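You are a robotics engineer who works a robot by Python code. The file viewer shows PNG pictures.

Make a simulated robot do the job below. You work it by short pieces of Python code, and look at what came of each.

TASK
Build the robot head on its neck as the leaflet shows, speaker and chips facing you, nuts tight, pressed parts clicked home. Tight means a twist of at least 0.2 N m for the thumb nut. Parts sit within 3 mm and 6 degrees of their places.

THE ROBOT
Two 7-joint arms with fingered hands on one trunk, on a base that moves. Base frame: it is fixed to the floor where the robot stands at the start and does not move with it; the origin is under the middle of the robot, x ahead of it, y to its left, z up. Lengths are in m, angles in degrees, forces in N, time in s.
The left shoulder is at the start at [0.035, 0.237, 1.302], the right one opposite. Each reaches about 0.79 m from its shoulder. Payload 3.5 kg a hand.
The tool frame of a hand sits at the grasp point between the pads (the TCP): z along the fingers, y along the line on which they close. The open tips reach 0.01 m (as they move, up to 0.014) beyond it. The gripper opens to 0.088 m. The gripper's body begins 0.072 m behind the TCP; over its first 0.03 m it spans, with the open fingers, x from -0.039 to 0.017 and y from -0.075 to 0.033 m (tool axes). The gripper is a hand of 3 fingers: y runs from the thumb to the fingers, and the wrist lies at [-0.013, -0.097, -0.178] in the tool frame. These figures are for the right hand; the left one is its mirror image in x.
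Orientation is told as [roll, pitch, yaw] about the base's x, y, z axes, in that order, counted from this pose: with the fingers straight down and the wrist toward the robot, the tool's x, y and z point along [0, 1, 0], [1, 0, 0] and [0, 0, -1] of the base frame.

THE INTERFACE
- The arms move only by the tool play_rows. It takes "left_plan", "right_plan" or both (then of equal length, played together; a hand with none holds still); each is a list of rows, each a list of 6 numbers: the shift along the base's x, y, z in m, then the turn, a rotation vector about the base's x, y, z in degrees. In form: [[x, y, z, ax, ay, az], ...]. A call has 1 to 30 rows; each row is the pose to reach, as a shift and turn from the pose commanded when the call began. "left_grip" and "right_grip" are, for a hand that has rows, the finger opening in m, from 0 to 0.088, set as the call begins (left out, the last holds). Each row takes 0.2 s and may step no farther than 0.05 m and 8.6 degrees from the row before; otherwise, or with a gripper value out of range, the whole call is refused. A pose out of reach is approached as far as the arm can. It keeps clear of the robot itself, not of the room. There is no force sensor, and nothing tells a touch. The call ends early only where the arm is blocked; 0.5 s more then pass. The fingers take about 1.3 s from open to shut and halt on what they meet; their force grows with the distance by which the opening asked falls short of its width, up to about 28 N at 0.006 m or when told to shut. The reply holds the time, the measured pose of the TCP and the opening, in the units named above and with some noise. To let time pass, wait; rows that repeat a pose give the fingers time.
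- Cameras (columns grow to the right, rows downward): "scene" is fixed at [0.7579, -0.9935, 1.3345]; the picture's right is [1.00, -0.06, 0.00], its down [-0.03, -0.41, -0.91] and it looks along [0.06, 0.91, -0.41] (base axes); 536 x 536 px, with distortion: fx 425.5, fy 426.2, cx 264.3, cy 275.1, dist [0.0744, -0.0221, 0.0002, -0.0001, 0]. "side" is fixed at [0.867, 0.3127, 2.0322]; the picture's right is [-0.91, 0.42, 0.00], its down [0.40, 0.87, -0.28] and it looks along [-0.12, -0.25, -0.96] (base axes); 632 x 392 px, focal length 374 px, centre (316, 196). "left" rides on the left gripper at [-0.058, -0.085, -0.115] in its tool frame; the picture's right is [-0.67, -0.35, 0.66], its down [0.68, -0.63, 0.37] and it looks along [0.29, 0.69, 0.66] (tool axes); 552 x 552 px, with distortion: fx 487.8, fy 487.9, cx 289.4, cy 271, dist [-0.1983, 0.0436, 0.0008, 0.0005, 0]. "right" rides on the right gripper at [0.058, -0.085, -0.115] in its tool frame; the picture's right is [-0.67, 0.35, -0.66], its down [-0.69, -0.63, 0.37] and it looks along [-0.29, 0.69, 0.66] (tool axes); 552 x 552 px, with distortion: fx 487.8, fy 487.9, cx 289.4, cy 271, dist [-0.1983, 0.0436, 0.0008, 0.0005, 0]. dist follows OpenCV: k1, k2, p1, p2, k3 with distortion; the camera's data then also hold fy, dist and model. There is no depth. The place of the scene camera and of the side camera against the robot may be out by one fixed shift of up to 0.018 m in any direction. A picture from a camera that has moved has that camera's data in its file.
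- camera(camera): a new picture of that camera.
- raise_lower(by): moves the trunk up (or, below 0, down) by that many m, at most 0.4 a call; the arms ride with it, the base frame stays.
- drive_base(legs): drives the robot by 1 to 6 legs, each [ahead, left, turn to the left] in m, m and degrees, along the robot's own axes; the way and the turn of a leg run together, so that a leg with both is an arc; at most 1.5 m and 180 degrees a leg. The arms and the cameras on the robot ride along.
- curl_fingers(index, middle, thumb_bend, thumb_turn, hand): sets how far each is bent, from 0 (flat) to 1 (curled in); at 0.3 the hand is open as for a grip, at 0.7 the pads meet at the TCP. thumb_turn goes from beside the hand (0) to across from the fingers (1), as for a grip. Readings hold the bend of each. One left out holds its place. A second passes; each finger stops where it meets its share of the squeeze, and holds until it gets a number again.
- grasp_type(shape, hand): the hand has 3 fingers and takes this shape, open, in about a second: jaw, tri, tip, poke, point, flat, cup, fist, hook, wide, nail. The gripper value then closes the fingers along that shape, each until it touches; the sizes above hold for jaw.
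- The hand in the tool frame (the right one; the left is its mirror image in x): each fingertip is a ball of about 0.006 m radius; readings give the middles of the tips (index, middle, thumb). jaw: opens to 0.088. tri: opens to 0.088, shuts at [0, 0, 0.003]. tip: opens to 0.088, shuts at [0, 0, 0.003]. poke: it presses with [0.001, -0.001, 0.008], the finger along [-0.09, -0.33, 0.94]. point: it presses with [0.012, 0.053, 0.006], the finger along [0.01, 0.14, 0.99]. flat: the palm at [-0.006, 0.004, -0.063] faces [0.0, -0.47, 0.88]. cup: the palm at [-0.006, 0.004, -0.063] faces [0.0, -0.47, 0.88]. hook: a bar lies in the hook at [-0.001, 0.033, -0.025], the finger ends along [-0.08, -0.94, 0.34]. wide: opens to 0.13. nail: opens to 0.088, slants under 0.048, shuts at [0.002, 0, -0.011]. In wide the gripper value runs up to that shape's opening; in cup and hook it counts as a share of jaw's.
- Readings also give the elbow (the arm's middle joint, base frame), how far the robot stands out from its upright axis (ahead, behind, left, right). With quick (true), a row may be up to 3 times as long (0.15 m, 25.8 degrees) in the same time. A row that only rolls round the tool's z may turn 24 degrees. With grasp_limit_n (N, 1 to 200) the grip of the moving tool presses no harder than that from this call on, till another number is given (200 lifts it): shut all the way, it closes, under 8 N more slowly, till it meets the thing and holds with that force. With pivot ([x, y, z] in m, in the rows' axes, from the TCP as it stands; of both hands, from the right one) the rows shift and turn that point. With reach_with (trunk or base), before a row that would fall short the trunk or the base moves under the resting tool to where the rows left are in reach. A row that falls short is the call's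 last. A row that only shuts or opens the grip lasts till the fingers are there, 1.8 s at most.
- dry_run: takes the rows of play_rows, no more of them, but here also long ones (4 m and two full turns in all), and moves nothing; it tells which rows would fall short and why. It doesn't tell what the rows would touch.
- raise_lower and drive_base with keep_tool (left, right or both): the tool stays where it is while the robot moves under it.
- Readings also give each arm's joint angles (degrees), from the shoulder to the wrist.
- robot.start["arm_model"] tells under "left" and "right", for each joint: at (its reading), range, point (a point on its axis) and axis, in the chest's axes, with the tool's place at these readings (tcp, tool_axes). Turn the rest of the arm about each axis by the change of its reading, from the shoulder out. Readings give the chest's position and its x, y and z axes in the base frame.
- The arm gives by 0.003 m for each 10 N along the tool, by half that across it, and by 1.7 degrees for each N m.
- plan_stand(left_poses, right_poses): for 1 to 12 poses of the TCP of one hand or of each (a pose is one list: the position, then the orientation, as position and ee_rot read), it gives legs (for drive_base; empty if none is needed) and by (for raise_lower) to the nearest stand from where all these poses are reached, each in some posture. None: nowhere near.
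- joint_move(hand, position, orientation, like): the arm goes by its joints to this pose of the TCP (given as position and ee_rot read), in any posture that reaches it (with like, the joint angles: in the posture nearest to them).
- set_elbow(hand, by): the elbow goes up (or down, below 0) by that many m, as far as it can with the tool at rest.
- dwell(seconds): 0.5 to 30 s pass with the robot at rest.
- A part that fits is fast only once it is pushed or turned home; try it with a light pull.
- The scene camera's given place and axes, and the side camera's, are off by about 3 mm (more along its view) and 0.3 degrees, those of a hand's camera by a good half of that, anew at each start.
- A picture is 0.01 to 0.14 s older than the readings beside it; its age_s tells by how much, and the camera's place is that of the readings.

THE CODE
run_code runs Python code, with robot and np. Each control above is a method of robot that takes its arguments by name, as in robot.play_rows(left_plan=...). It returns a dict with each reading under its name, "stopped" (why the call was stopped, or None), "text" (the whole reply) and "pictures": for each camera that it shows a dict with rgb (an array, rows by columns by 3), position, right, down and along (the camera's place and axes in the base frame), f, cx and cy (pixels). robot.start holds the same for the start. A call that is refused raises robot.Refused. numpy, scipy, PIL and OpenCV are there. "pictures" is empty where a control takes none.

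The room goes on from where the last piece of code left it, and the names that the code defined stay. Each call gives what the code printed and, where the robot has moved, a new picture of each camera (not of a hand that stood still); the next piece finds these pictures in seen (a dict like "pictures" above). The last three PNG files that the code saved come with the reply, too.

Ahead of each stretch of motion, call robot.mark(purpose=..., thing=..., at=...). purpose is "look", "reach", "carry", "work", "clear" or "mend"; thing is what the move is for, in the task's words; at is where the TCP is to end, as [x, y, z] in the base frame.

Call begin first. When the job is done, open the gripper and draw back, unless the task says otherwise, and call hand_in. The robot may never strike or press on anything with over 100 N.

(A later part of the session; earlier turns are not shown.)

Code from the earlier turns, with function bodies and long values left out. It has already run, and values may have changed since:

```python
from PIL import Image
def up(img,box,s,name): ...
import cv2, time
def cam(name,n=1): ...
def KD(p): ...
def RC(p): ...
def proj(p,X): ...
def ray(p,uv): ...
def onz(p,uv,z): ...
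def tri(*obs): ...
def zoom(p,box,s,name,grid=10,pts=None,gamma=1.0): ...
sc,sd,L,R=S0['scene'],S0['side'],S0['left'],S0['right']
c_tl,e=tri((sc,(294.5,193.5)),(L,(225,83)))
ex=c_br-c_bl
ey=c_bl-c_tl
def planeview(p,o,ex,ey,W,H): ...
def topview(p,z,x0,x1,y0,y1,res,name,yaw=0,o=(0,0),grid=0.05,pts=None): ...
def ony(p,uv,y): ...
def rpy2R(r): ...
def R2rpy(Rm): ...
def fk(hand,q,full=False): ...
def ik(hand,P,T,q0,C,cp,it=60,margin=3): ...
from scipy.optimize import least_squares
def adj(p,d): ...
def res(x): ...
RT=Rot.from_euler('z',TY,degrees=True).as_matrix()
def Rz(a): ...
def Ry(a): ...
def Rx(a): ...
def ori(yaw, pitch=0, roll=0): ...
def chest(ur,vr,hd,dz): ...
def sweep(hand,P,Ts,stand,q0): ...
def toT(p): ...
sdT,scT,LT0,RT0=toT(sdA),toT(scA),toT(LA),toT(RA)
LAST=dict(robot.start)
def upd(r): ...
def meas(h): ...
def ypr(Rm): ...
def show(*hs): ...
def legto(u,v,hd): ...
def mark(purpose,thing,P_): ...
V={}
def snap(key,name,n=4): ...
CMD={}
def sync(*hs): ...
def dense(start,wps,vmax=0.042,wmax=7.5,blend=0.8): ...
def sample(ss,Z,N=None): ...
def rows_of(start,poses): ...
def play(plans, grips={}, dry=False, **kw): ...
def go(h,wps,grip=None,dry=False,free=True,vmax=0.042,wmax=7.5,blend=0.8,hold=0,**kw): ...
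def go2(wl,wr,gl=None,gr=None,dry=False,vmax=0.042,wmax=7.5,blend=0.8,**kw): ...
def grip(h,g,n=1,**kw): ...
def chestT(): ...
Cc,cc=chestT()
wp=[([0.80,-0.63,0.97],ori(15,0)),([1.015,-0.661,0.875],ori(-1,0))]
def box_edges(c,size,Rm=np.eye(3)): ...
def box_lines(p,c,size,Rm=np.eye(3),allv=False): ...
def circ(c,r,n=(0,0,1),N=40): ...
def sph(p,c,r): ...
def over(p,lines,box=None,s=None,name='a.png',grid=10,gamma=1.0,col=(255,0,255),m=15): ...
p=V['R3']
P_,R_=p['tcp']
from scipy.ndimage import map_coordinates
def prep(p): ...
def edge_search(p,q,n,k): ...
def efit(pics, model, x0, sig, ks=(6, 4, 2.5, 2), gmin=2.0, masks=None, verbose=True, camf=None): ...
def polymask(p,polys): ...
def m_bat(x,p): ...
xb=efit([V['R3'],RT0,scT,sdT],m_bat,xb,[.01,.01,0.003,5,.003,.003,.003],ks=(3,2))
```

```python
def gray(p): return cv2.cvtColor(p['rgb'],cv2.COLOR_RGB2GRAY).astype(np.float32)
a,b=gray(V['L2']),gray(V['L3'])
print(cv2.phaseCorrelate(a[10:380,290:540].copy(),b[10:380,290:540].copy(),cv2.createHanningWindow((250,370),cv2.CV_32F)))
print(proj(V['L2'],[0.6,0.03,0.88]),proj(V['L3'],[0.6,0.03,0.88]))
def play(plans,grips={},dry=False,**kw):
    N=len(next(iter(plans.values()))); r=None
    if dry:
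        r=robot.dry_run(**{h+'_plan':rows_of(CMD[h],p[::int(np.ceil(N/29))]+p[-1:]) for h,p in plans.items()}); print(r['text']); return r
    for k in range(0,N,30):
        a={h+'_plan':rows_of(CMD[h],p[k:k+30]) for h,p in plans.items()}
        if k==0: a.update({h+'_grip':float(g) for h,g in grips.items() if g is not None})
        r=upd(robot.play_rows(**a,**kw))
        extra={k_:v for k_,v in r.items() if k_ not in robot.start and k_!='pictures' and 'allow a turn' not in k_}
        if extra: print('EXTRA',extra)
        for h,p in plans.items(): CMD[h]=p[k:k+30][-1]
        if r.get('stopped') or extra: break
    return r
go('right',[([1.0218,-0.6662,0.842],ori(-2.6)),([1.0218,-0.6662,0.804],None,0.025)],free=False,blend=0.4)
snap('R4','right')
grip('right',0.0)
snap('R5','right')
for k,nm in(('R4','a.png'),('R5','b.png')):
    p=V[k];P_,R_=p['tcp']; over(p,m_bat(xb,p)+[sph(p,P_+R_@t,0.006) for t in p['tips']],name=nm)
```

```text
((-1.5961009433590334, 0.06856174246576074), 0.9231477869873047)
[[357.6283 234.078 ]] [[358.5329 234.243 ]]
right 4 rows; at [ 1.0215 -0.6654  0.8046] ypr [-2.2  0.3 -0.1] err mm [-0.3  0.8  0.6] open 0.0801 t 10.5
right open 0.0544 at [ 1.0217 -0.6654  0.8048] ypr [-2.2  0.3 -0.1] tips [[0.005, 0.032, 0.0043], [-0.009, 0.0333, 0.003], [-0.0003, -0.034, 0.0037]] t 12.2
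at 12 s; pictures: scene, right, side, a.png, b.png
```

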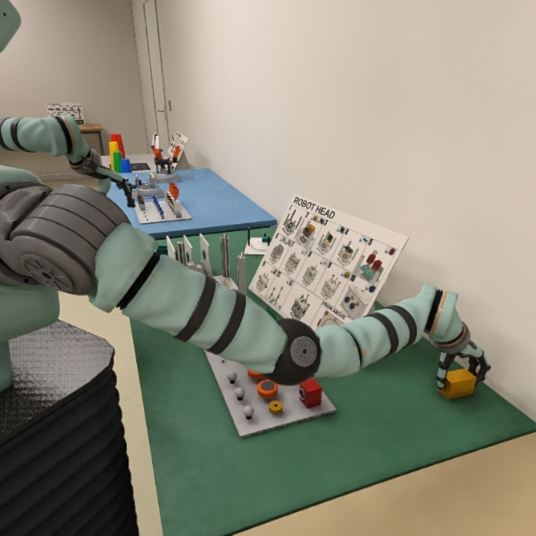

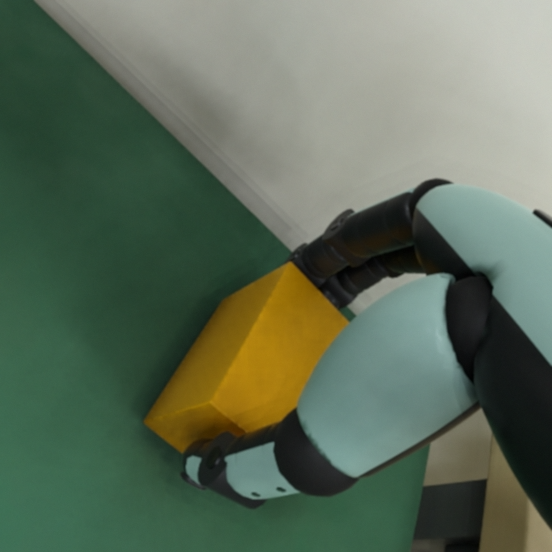

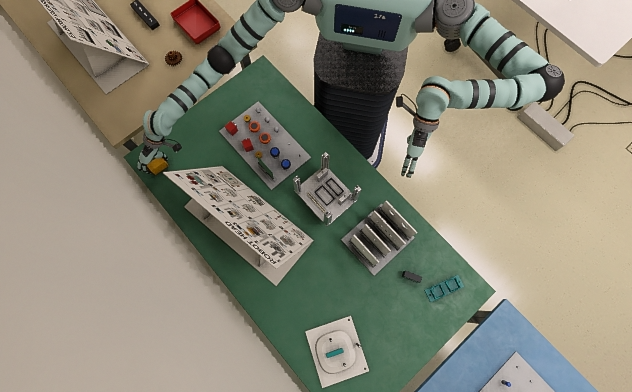

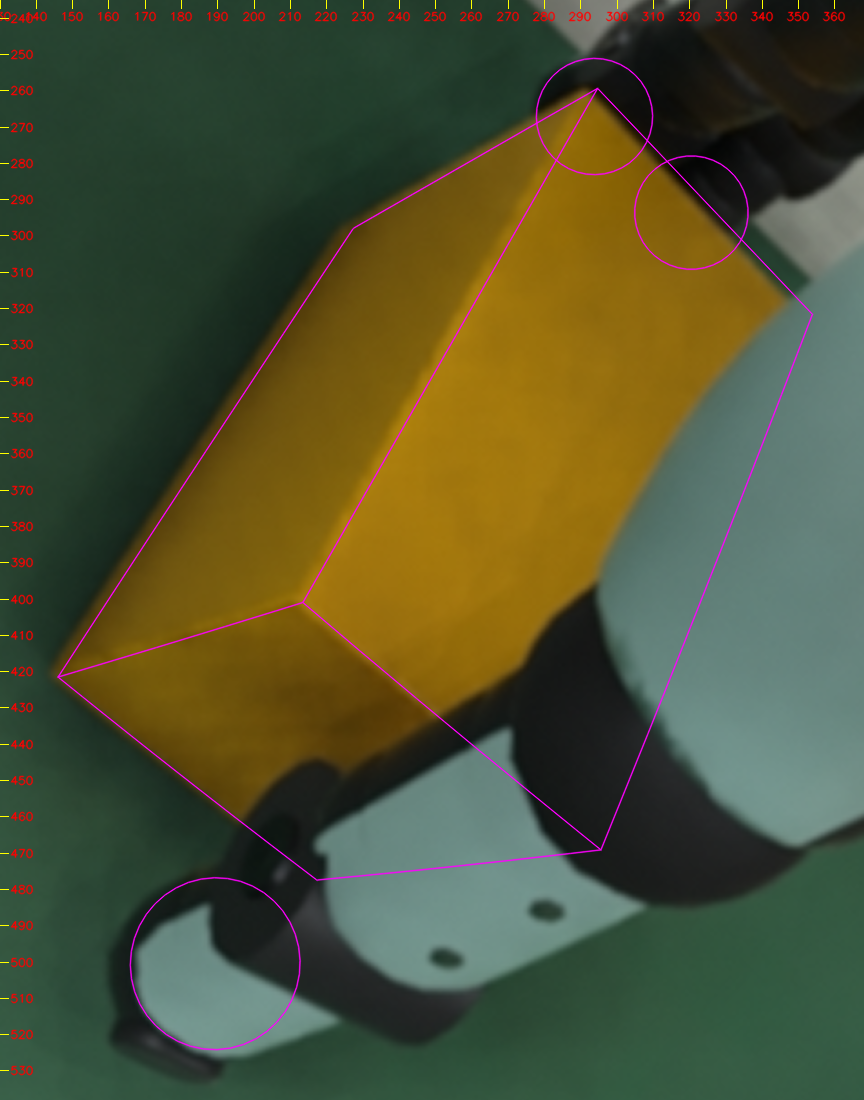

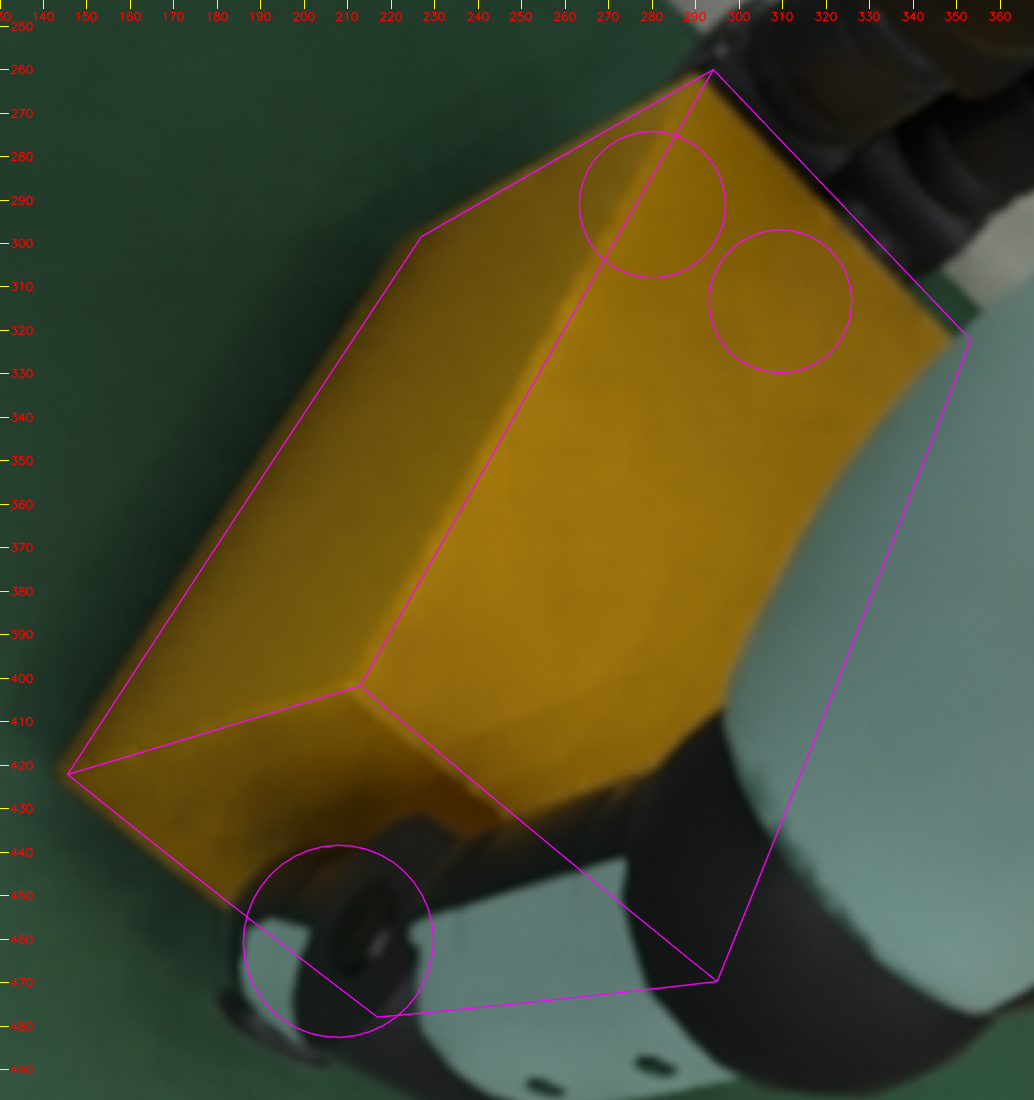

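```python
mark('carry','battery',[0.672,-0.186,0.862])
go('right',[([1.02,-0.666,0.87],None,0.03),([0.82,-0.63,0.98],ori(25)),([0.68,-0.42,1.0],ori(70))],free=False)
snap('R6','right')
r=upd(robot.drive_base(legs=[legto(0.20,-0.186,0)])); show(); print(r['text'][-60:])
snap('R7','right');snap('L4','left')
```

```text
right 16 rows; at [ 0.6785 -0.4192  1.0005] ypr [70.1  0.4  0. ] err mm [-1.5  0.8  0.5] open 0.0432 t 16.3
left [0.6504 0.0076 1.0436] ypr [ 0.8  0.2 -0.1] open 0.0879 q [79.3, 73.5, -58.8, 131.0, 93.3, -100.2, 108.0] elb [0.447 0.286 1.207]
right [ 0.6262 -0.4031  1.0005] ypr [33.2  0.4 -0.1] open 0.0432 q [31.3, 45.5, -1.7, 130.8, 101.4, -122.4, 56.7] elb [ 0.398 -0.62   0.988]
t 19.0 base [ 0.1955 -0.1845] 0.6 chest [ 0.2053 -0.1852  1.1696]
.1194], [-0.296, 0.9552, -0.0006], [0.1138, 0.0359, 0.9928]]
at 19 s; pictures: scene, right, left, side
```

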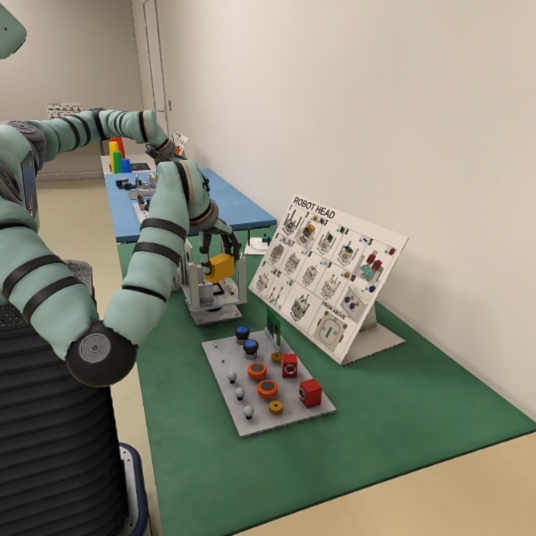

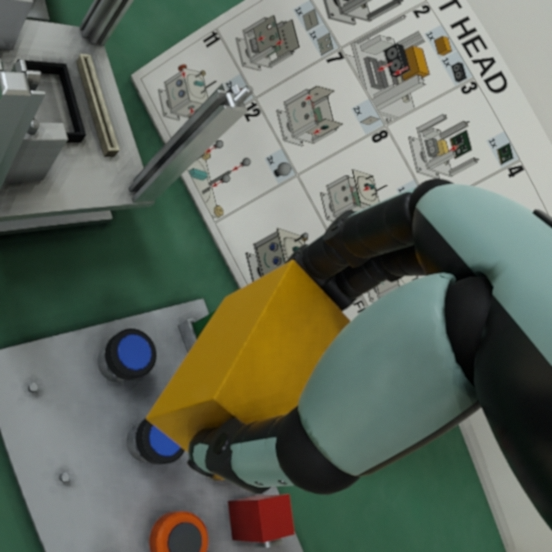

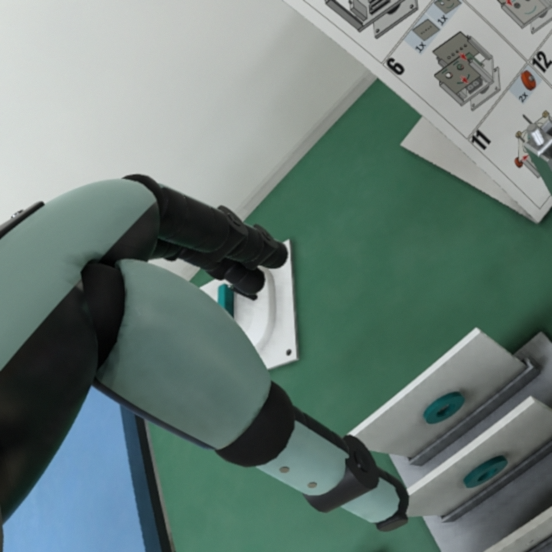

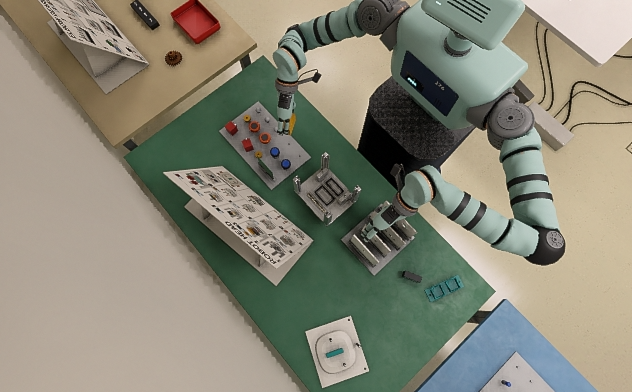

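```python
for k in('R5','R6','R7'): print(k,V[k]['tips'].tolist())
print(LAST['right_bend'])
p=V['R7'];P_,R_=p['tcp']; over(p,[sph(p,P_+R_@t,0.006) for t in p['tips']],box=(130,220,400,510),name='a.png')
q=snap('sc2','scene'); zoom(q,(190,210,260,295),12,'b.png')
Image.fromarray(V['R6']['rgb']).resize((1104,1104),Image.LANCZOS).save('c.png')
```

```text
R5 [[0.005, 0.032, 0.0043], [-0.009, 0.0333, 0.003], [-0.0003, -0.034, 0.0037]]
R6 [[0.0047, 0.0312, 0.004], [-0.0106, 0.0319, 0.0032], [-0.0001, -0.0297, 0.003]]
R7 [[0.0047, 0.0312, 0.004], [-0.0106, 0.0319, 0.0032], [-0.0001, -0.0297, 0.003]]
[0.47, 0.47, 0.55, 1.0]
at 19 s; pictures: a.png, b.png, c.png
```

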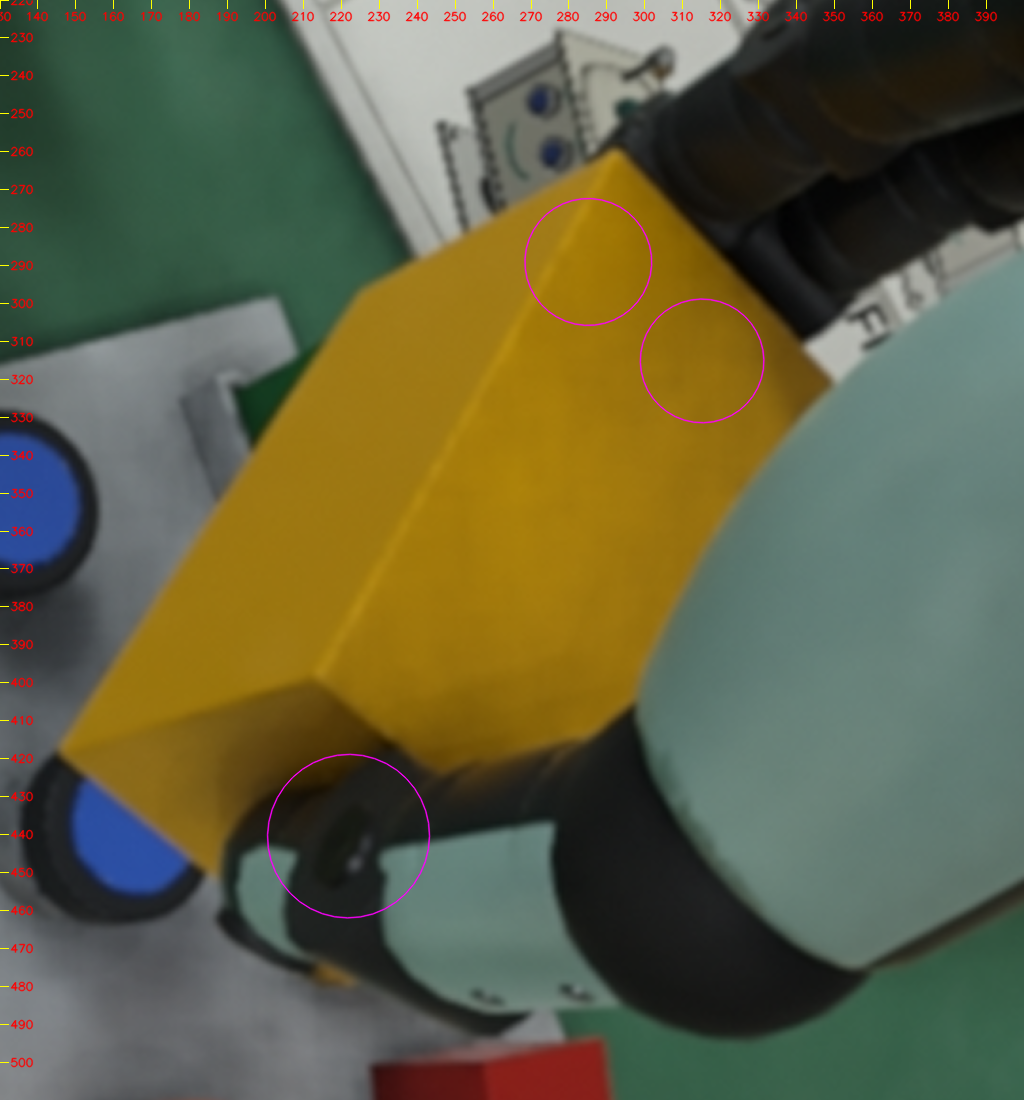

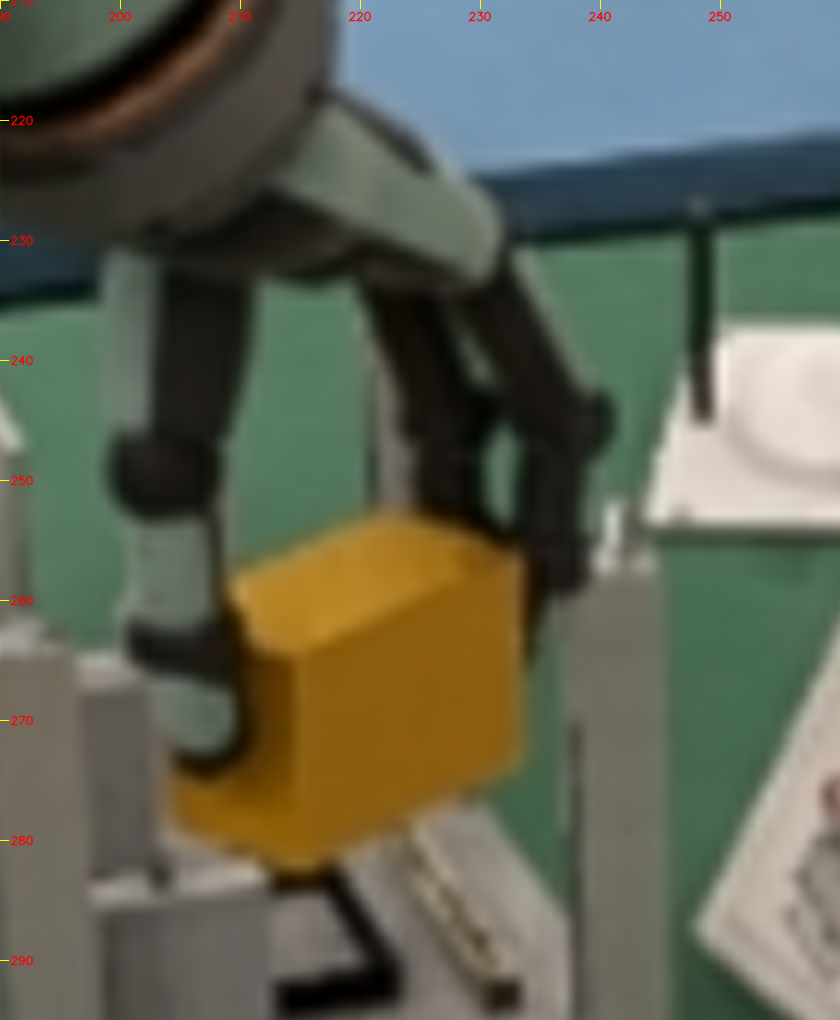

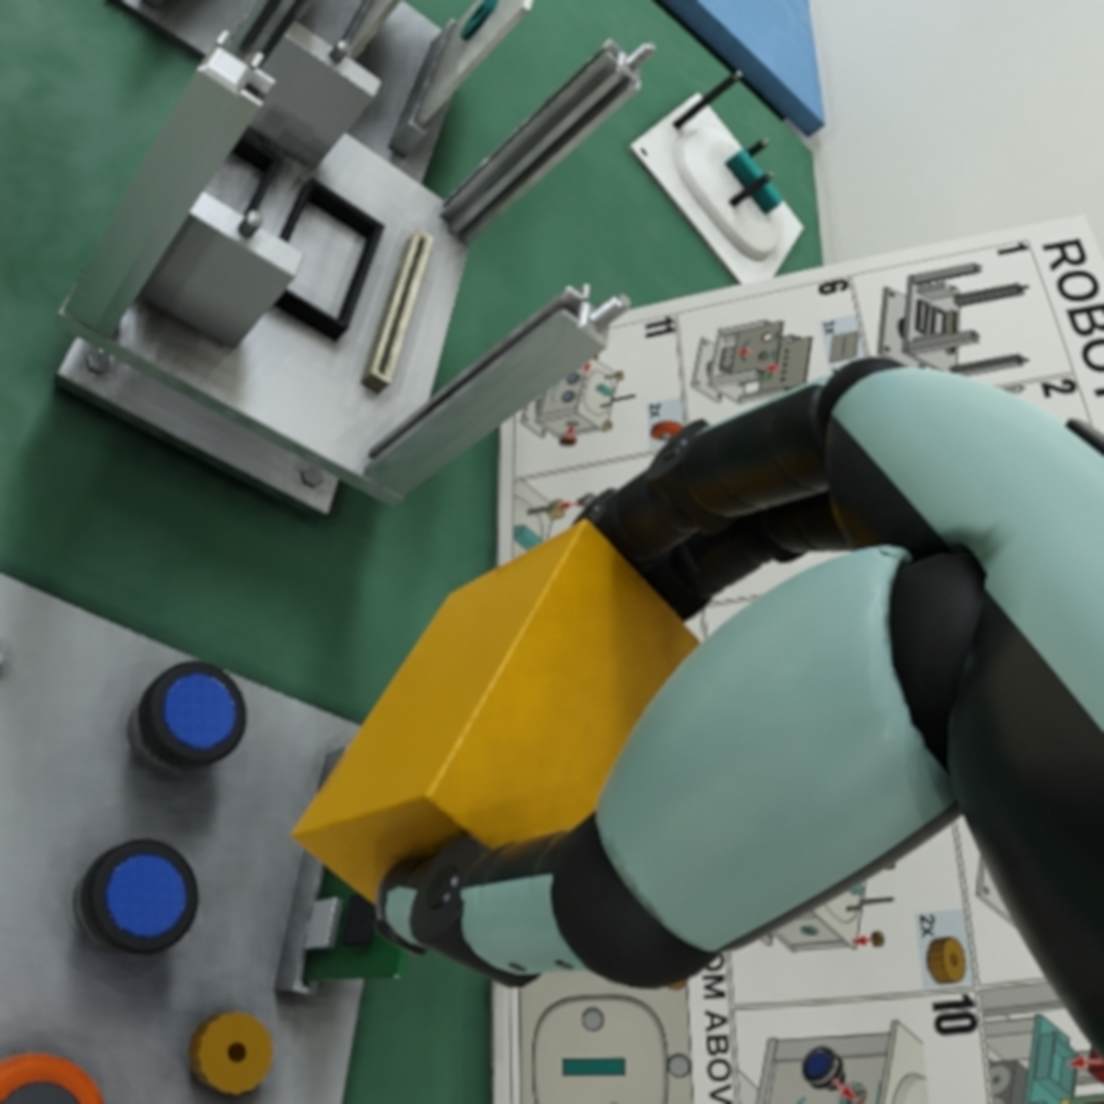

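```python
zoom(V['R6'],(20,0,220,200),6,'a.png')
zoom(V['R6'],(170,0,330,260),5,'b.png')
zoom(V['R2'],(0,0,250,210),5,'c.png')
```

```text
at 19 s; pictures: a.png, b.png, c.png
```

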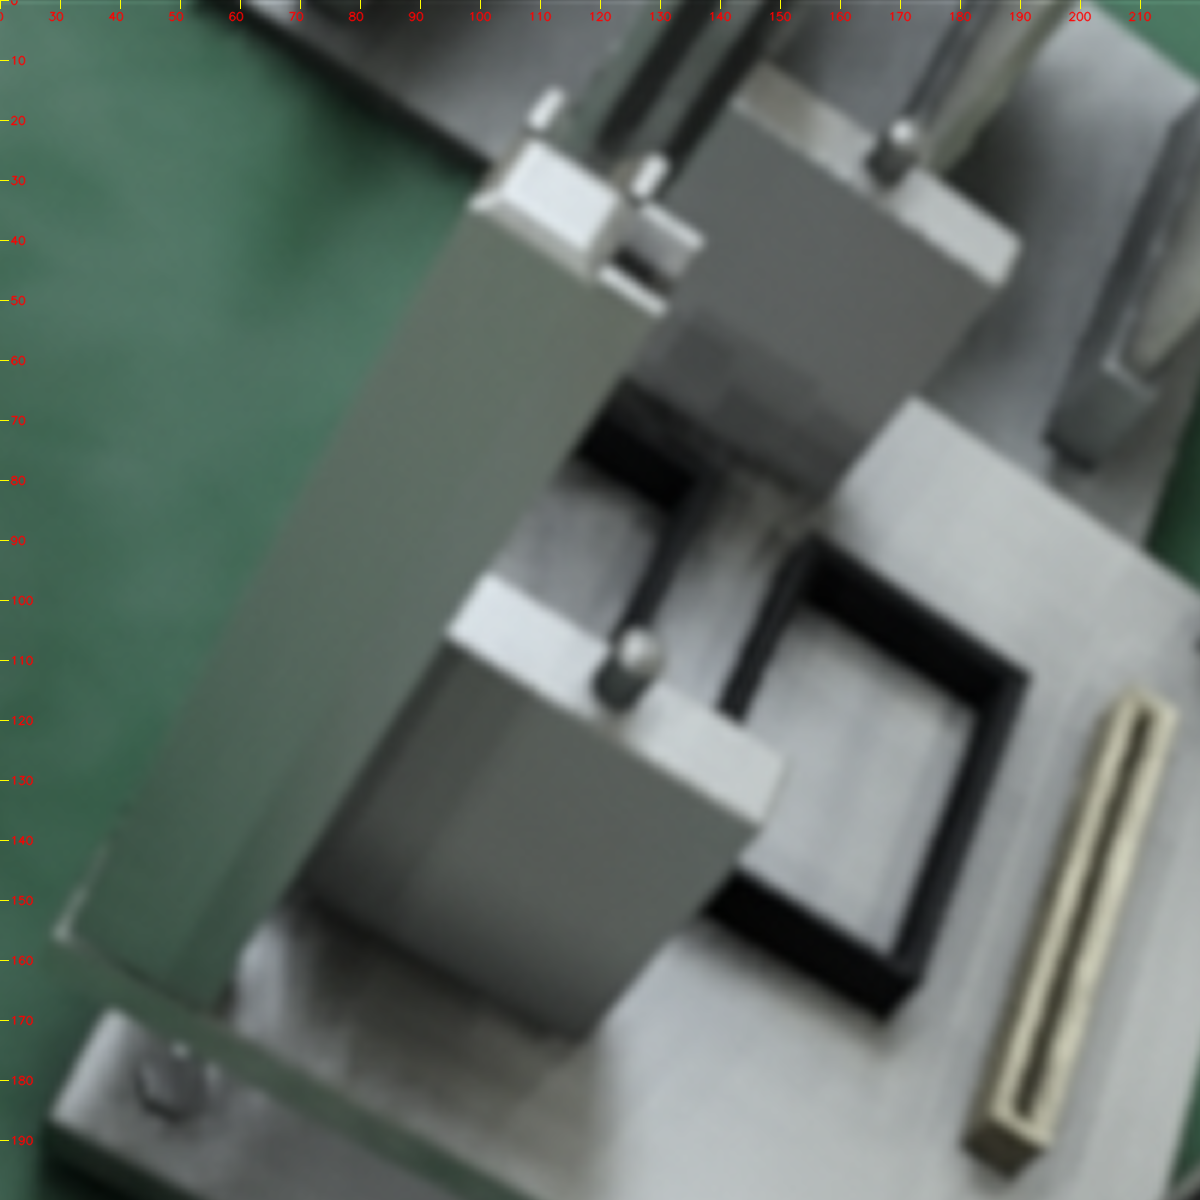

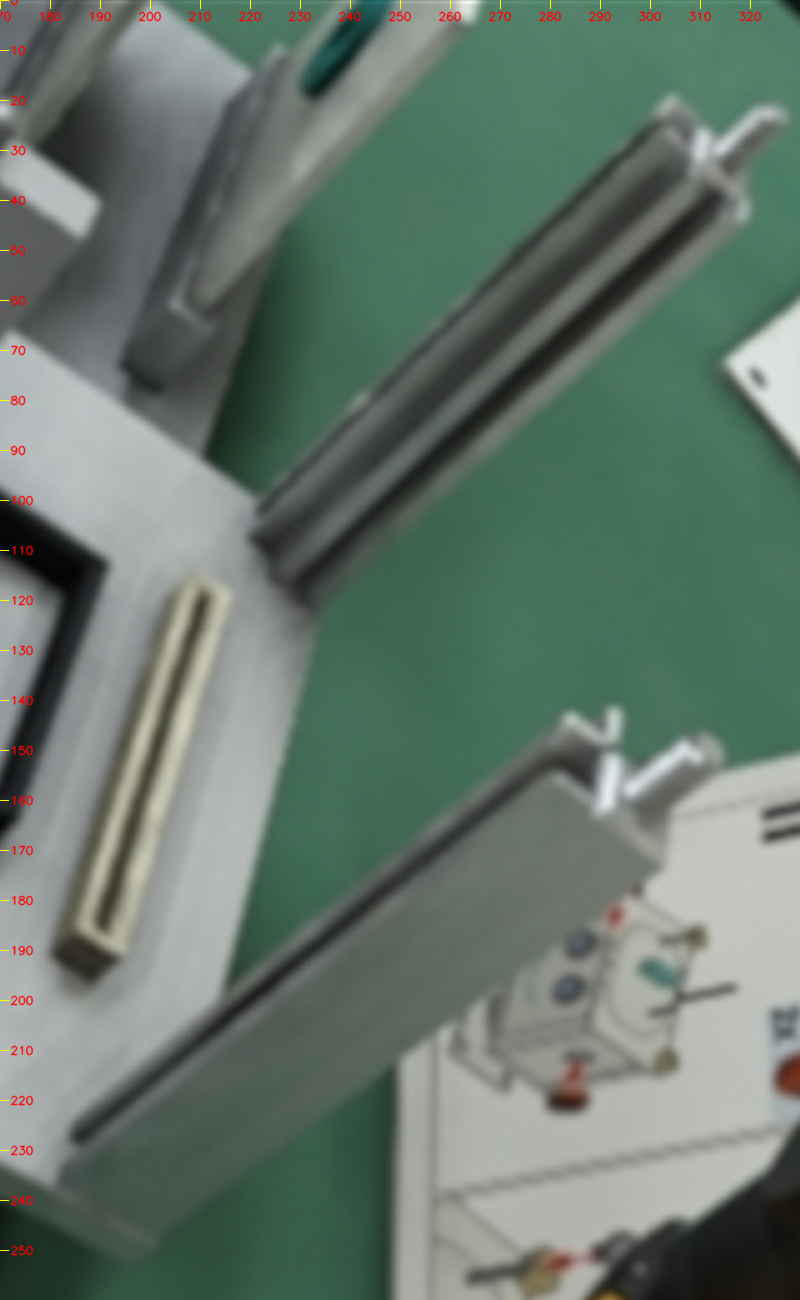

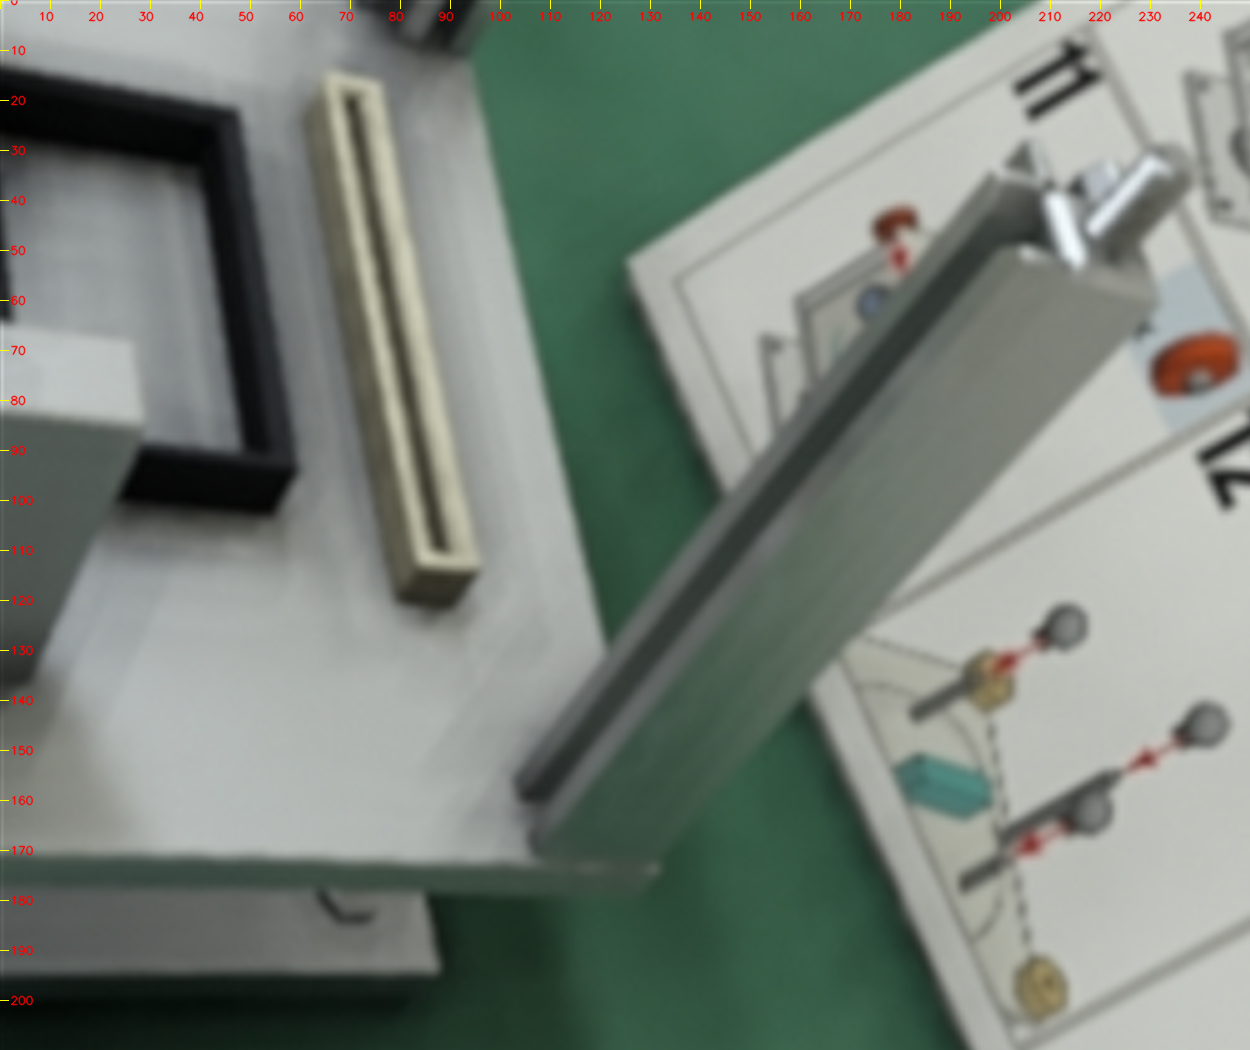

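```python
def handmask(p):
    H,W=p['rgb'].shape[:2]; m=np.zeros((H,W),np.uint8)
    if p.get('name') not in('left','right'): return m>0
    P_,R_=p['tcp']; t=proj(p,P_+p['tips']@R_.T)
    if p['name']=='right':
        pl=[(405,185),(435,172),(552,200),(552,552),(510,552),(470,430),(345,505),(300,505),(262,440),(288,395),(300,355),(345,305),(405,268)]; an=[(425,215),(420,250),(305,445)]
    else:
        pl=[(168,180),(135,168),(0,195),(0,552),(15,552),(95,405),(230,495),(270,495),(305,425),(280,380),(265,345),(220,298),(168,262)]; an=[(145,210),(150,245),(262,432)]
    cv2.fillPoly(m,[np.array(pl,np.int32)],1)
    for i in range(3):
        a=np.array(an[i],float); b=t[i]; r0,r1=((36,20),(26,19),(52,30))[i]
        for s in np.linspace(0,1,14):
            c=a+(b-a)*s; cv2.circle(m,(int(c[0]),int(c[1])),int(r0+(r1-r0)*s+8*np.sin(np.pi*s)),1,-1)
    return m>0
class G:   # geometry: edge samples + occluding boxes
    def __init__(s): s.L=[]; s.B=[]
    def line(s,a,b,step=0.004,n=None):
        s.L.append(np.linspace(a,b,(n or 8)+2)); return s
    def poly(s,l): s.L.append(np.array(l)); return s
    def occ(s,lo,hi): s.B.append(((np.array(lo)+hi)/2,np.abs(np.array(hi)-lo)/2,np.eye(3))); return s
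    def box(s,lo,hi,n=8,occ=True,skip=()):
        lo=np.array(lo,float);hi=np.array(hi,float)
        for a in range(3):
            for i in(0,1):
                for j in(0,1):
                    if (a,i,j) in skip or a in skip: continue
                    p=lo.copy(); p[(a+1)%3]=(lo,hi)[i][(a+1)%3]; p[(a+2)%3]=(lo,hi)[j][(a+2)%3]; q=p.copy(); q[a]=hi[a]
                    s.line(p,q,n=n if np.isscalar(n) else n[a])
        if occ: s.occ(lo,hi)
        return s
    def tf(s,P_,R_):
        g=G(); g.L=[l@R_.T+P_ for l in s.L]; g.B=[(R_@c+P_,h,R_@Rb) for c,h,Rb in s.B]; return g
    def __add__(s,o): g=G(); g.L=s.L+o.L; g.B=s.B+o.B; return g
    def only_occ(s): g=G(); g.B=s.B; return g
def visible(c0,X,B,eps=0.0002):
    vis=np.ones(len(X),bool)
    for c,h,Rb in B:
        o=(c0-c)@Rb; d=(X-c0)@Rb; hh=np.maximum(h-eps,1e-5)
        with np.errstate(all='ignore'):
            t1=(-hh-o)/d; t2=(hh-o)/d
        tn=np.minimum(t1,t2).max(1); tf_=np.maximum(t1,t2).min(1)
        vis&=~((tn<tf_)&(tn<1)&(tf_>0))
    return vis
def vislines(p,g):
    out=[]
    for l in g.L:
        if len(l)==1: out.append(l); continue
        t=np.linspace(0,len(l)-1,4*len(l)); l=np.stack([np.interp(t,np.arange(len(l)),l[:,k]) for k in range(3)],1)
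        v=visible(p['position'],l,g.B); i=0
        while i<len(l):
            if v[i]:
                j=i
                while j<len(l) and v[j]: j+=1
                if j-i>1: out.append(l[i:j])
                i=j
            else: i+=1
    return out
def gfit(pics,model,x0,sig,camsig=None,ks=(5,3,2,1.5),gmin=2.5,verbose=True,names=None):
    # model(x,p)->G ; camsig: per picture (pos sigma, rot sigma deg) or None
    x0=np.array(x0,float); sig=np.array(sig,float); fr=np.where(sig>0)[0]; nf=len(fr); NP=len(pics)
    cs=[np.zeros(6) if(camsig is None or camsig[j] is None) else np.r_[[camsig[j][0]]*3,[np.radians(camsig[j][1])]*3] for j in range(NP)]
    y=np.zeros(nf+6*NP)
    def X(y): x=x0.copy(); x[fr]+=y[:nf]*sig[fr]; return x
    def CP(y,j): return adj(pics[j],y[nf+6*j:nf+6*j+6]*cs[j])
    def pts(g): return np.concatenate([l[1:-1] for l in g.L if len(l)>2])
    for p in pics:
        if 'hm' not in p: p['hm']=handmask(p)
    for k in ks:
        rowsJ=[];r0=[];info=[]
        for j,p in enumerate(pics):
            pp=CP(y,j); g=model(X(y),pp); X3=pts(g); q=proj(pp,X3)
            tg=proj(pp,np.concatenate([l[2:] for l in g.L if len(l)>2]))-proj(pp,np.concatenate([l[:-2] for l in g.L if len(l)>2]))
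            tg/=np.linalg.norm(tg,axis=1,keepdims=True)+1e-9; n=np.c_[-tg[:,1],tg[:,0]]; H,W=p['rgb'].shape[:2]
            c=(X3-pp['position'])@RC(pp).T
            ok=(np.hypot(c[:,0],c[:,1])<1.2*c[:,2])&(q[:,0]>3)&(q[:,1]>3)&(q[:,0]<W-4)&(q[:,1]<H-4)&visible(pp['position'],X3,g.B)
            mk=p['hm']|p['mask'] if 'mask' in p else p['hm']
            ok&=~mk[np.clip(q[:,1],0,H-1).astype(int),np.clip(q[:,0],0,W-1).astype(int)]
            idx=np.where(ok)[0]
            if len(idx)==0: info.append(None); continue
            d,gm=edge_search(p,q[idx],n[idx],k); kk=gm>gmin; idx=idx[kk]; d=d[kk]; w=np.minimum(1,gm[kk]/10)**0.5/0.5
            J=np.zeros((len(idx),len(y)))
            for i in range(nf):
                y2=y.copy(); y2[i]+=1e-3; J[:,i]=((proj(pp,pts(model(X(y2),pp))[idx])-q[idx])*n[idx]).sum(1)/1e-3
            if cs[j].any():
                for i in range(nf+6*j,nf+6*j+6):
                    y2=y.copy(); y2[i]+=1e-3; J[:,i]=((proj(CP(y2,j),X3[idx])-q[idx])*n[idx]).sum(1)/1e-3
            rowsJ.append(J*w[:,None]); r0.append(d*w); info.append((len(idx),float(np.median(np.abs(d)).round(2)) if len(d) else 0))
        J=np.concatenate(rowsJ); r=np.concatenate(r0); dy=np.zeros(len(y))
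        for it in range(12):
            e=r-J@dy; sc_=max(1.0,k/1.5*0.8**it); w=1/(1+(e/sc_)**2)
            A=J.T@(J*w[:,None])+np.eye(len(y)); dy=np.linalg.solve(A,J.T@(w*r)-y)
        y=y+dy
    sd_=np.zeros(len(x0)); sd_[fr]=np.sqrt(np.diag(np.linalg.inv(A)))[:nf]*sig[fr]; x=X(y)
    if verbose:
        if names: print('  '.join('%s=%.4f(%.4f)'%(a,b,c) for a,b,c in zip(names,x,sd_) if c>0))
        else: print('fit',x,'sd',sd_)
        print(info)
        for j in range(NP):
            if cs[j].any(): d=y[nf+6*j:nf+6*j+6]*cs[j]; print('  cam',j,(d[:3]*1000).round(1),np.degrees(d[3:]).round(2))
    return x,[CP(y,j) for j in range(NP)]
HD=dict(hu=0.6555,hv=-0.188,hz=0.838,hyaw=0,fu=0.069,fv=0.082,ft=0.005,ph=0.112,pu=0.068,pv=0.081,pl=0.019,su=0.063,sv=0.075,sh=0.124,
 s0=-0.049,s1=-0.011,t0=0.049,t1=0.059,th=0.045,nu=-0.030,nv=0.054,nh=0.053,bu=0.012,bou=0.018,bov=0.031,bh=0.008,w=0.0025,ku=-0.027,kou=0.0125,kov=0.030,lu=0.045,lou=0.004,lov=0.043,lh=0.008,
 au=0.06,av=0.07,az=0.786)
def head_local(d,stage=0,cam=None):
    g=G(); D=type('D',(),d)
    g.box([-D.fu,-D.fv,-D.ft],[D.fu,D.fv,0],n=(20,20,1))
    g.box([-D.au,-D.av,0.78-D.hz],[D.au,D.av,D.az-D.hz],n=(14,14,1))
    for a in(-1,1):
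        for b in(-1,1):
            g.occ([a*(D.pu-D.pl),b*(D.pv-D.pl),0],[a*D.pu,b*D.pv,D.ph])
            for (x_,y_) in((D.pu,D.pv),(D.pu-D.pl,D.pv),(D.pu,D.pv-D.pl)): g.line([a*x_,b*y_,0],[a*x_,b*y_,D.ph],n=12)
            g.line([a*D.pu,b*D.pv,D.ph],[a*(D.pu-D.pl),b*D.pv,D.ph],n=4); g.line([a*D.pu,b*D.pv,D.ph],[a*D.pu,b*(D.pv-D.pl),D.ph],n=4)
        g.box([D.s0,a*D.t0,0],[D.s1,a*D.t1,D.th],n=(8,3,8))
    for cu,ou,ov in((D.bu,D.bou,D.bov),(D.ku,D.kou,D.kov)):
        g.box([cu-ou,-ov,0],[cu+ou,ov,D.bh],n=(7,12,2),occ=False)
        g.box([cu-ou+D.w,-ov+D.w,0],[cu+ou-D.w,ov-D.w,D.bh],n=(7,12,1),occ=False)
        for a in(-1,1):
            g.occ([cu+a*ou,-ov,0],[cu+a*(ou-D.w),ov,D.bh]); g.occ([cu-ou,a*ov,0],[cu+ou,a*(ov-D.w),D.bh])
    g.box([D.lu-D.lou,-D.lov,0],[D.lu+D.lou,D.lov,D.lh],n=(3,14,2))
    return g
def headG(d,**k): return head_local(d,**k).tf(np.array([d['hu'],d['hv'],d['hz']]),Rz(d['hyaw']))
for nm,p in(('a.png',V['R6']),('b.png',RT0),('c.png',V['R2'])): over(p,vislines(p,headG(HD)),name=nm)
```

```text
at 19 s; pictures: a.png, b.png, c.png
```

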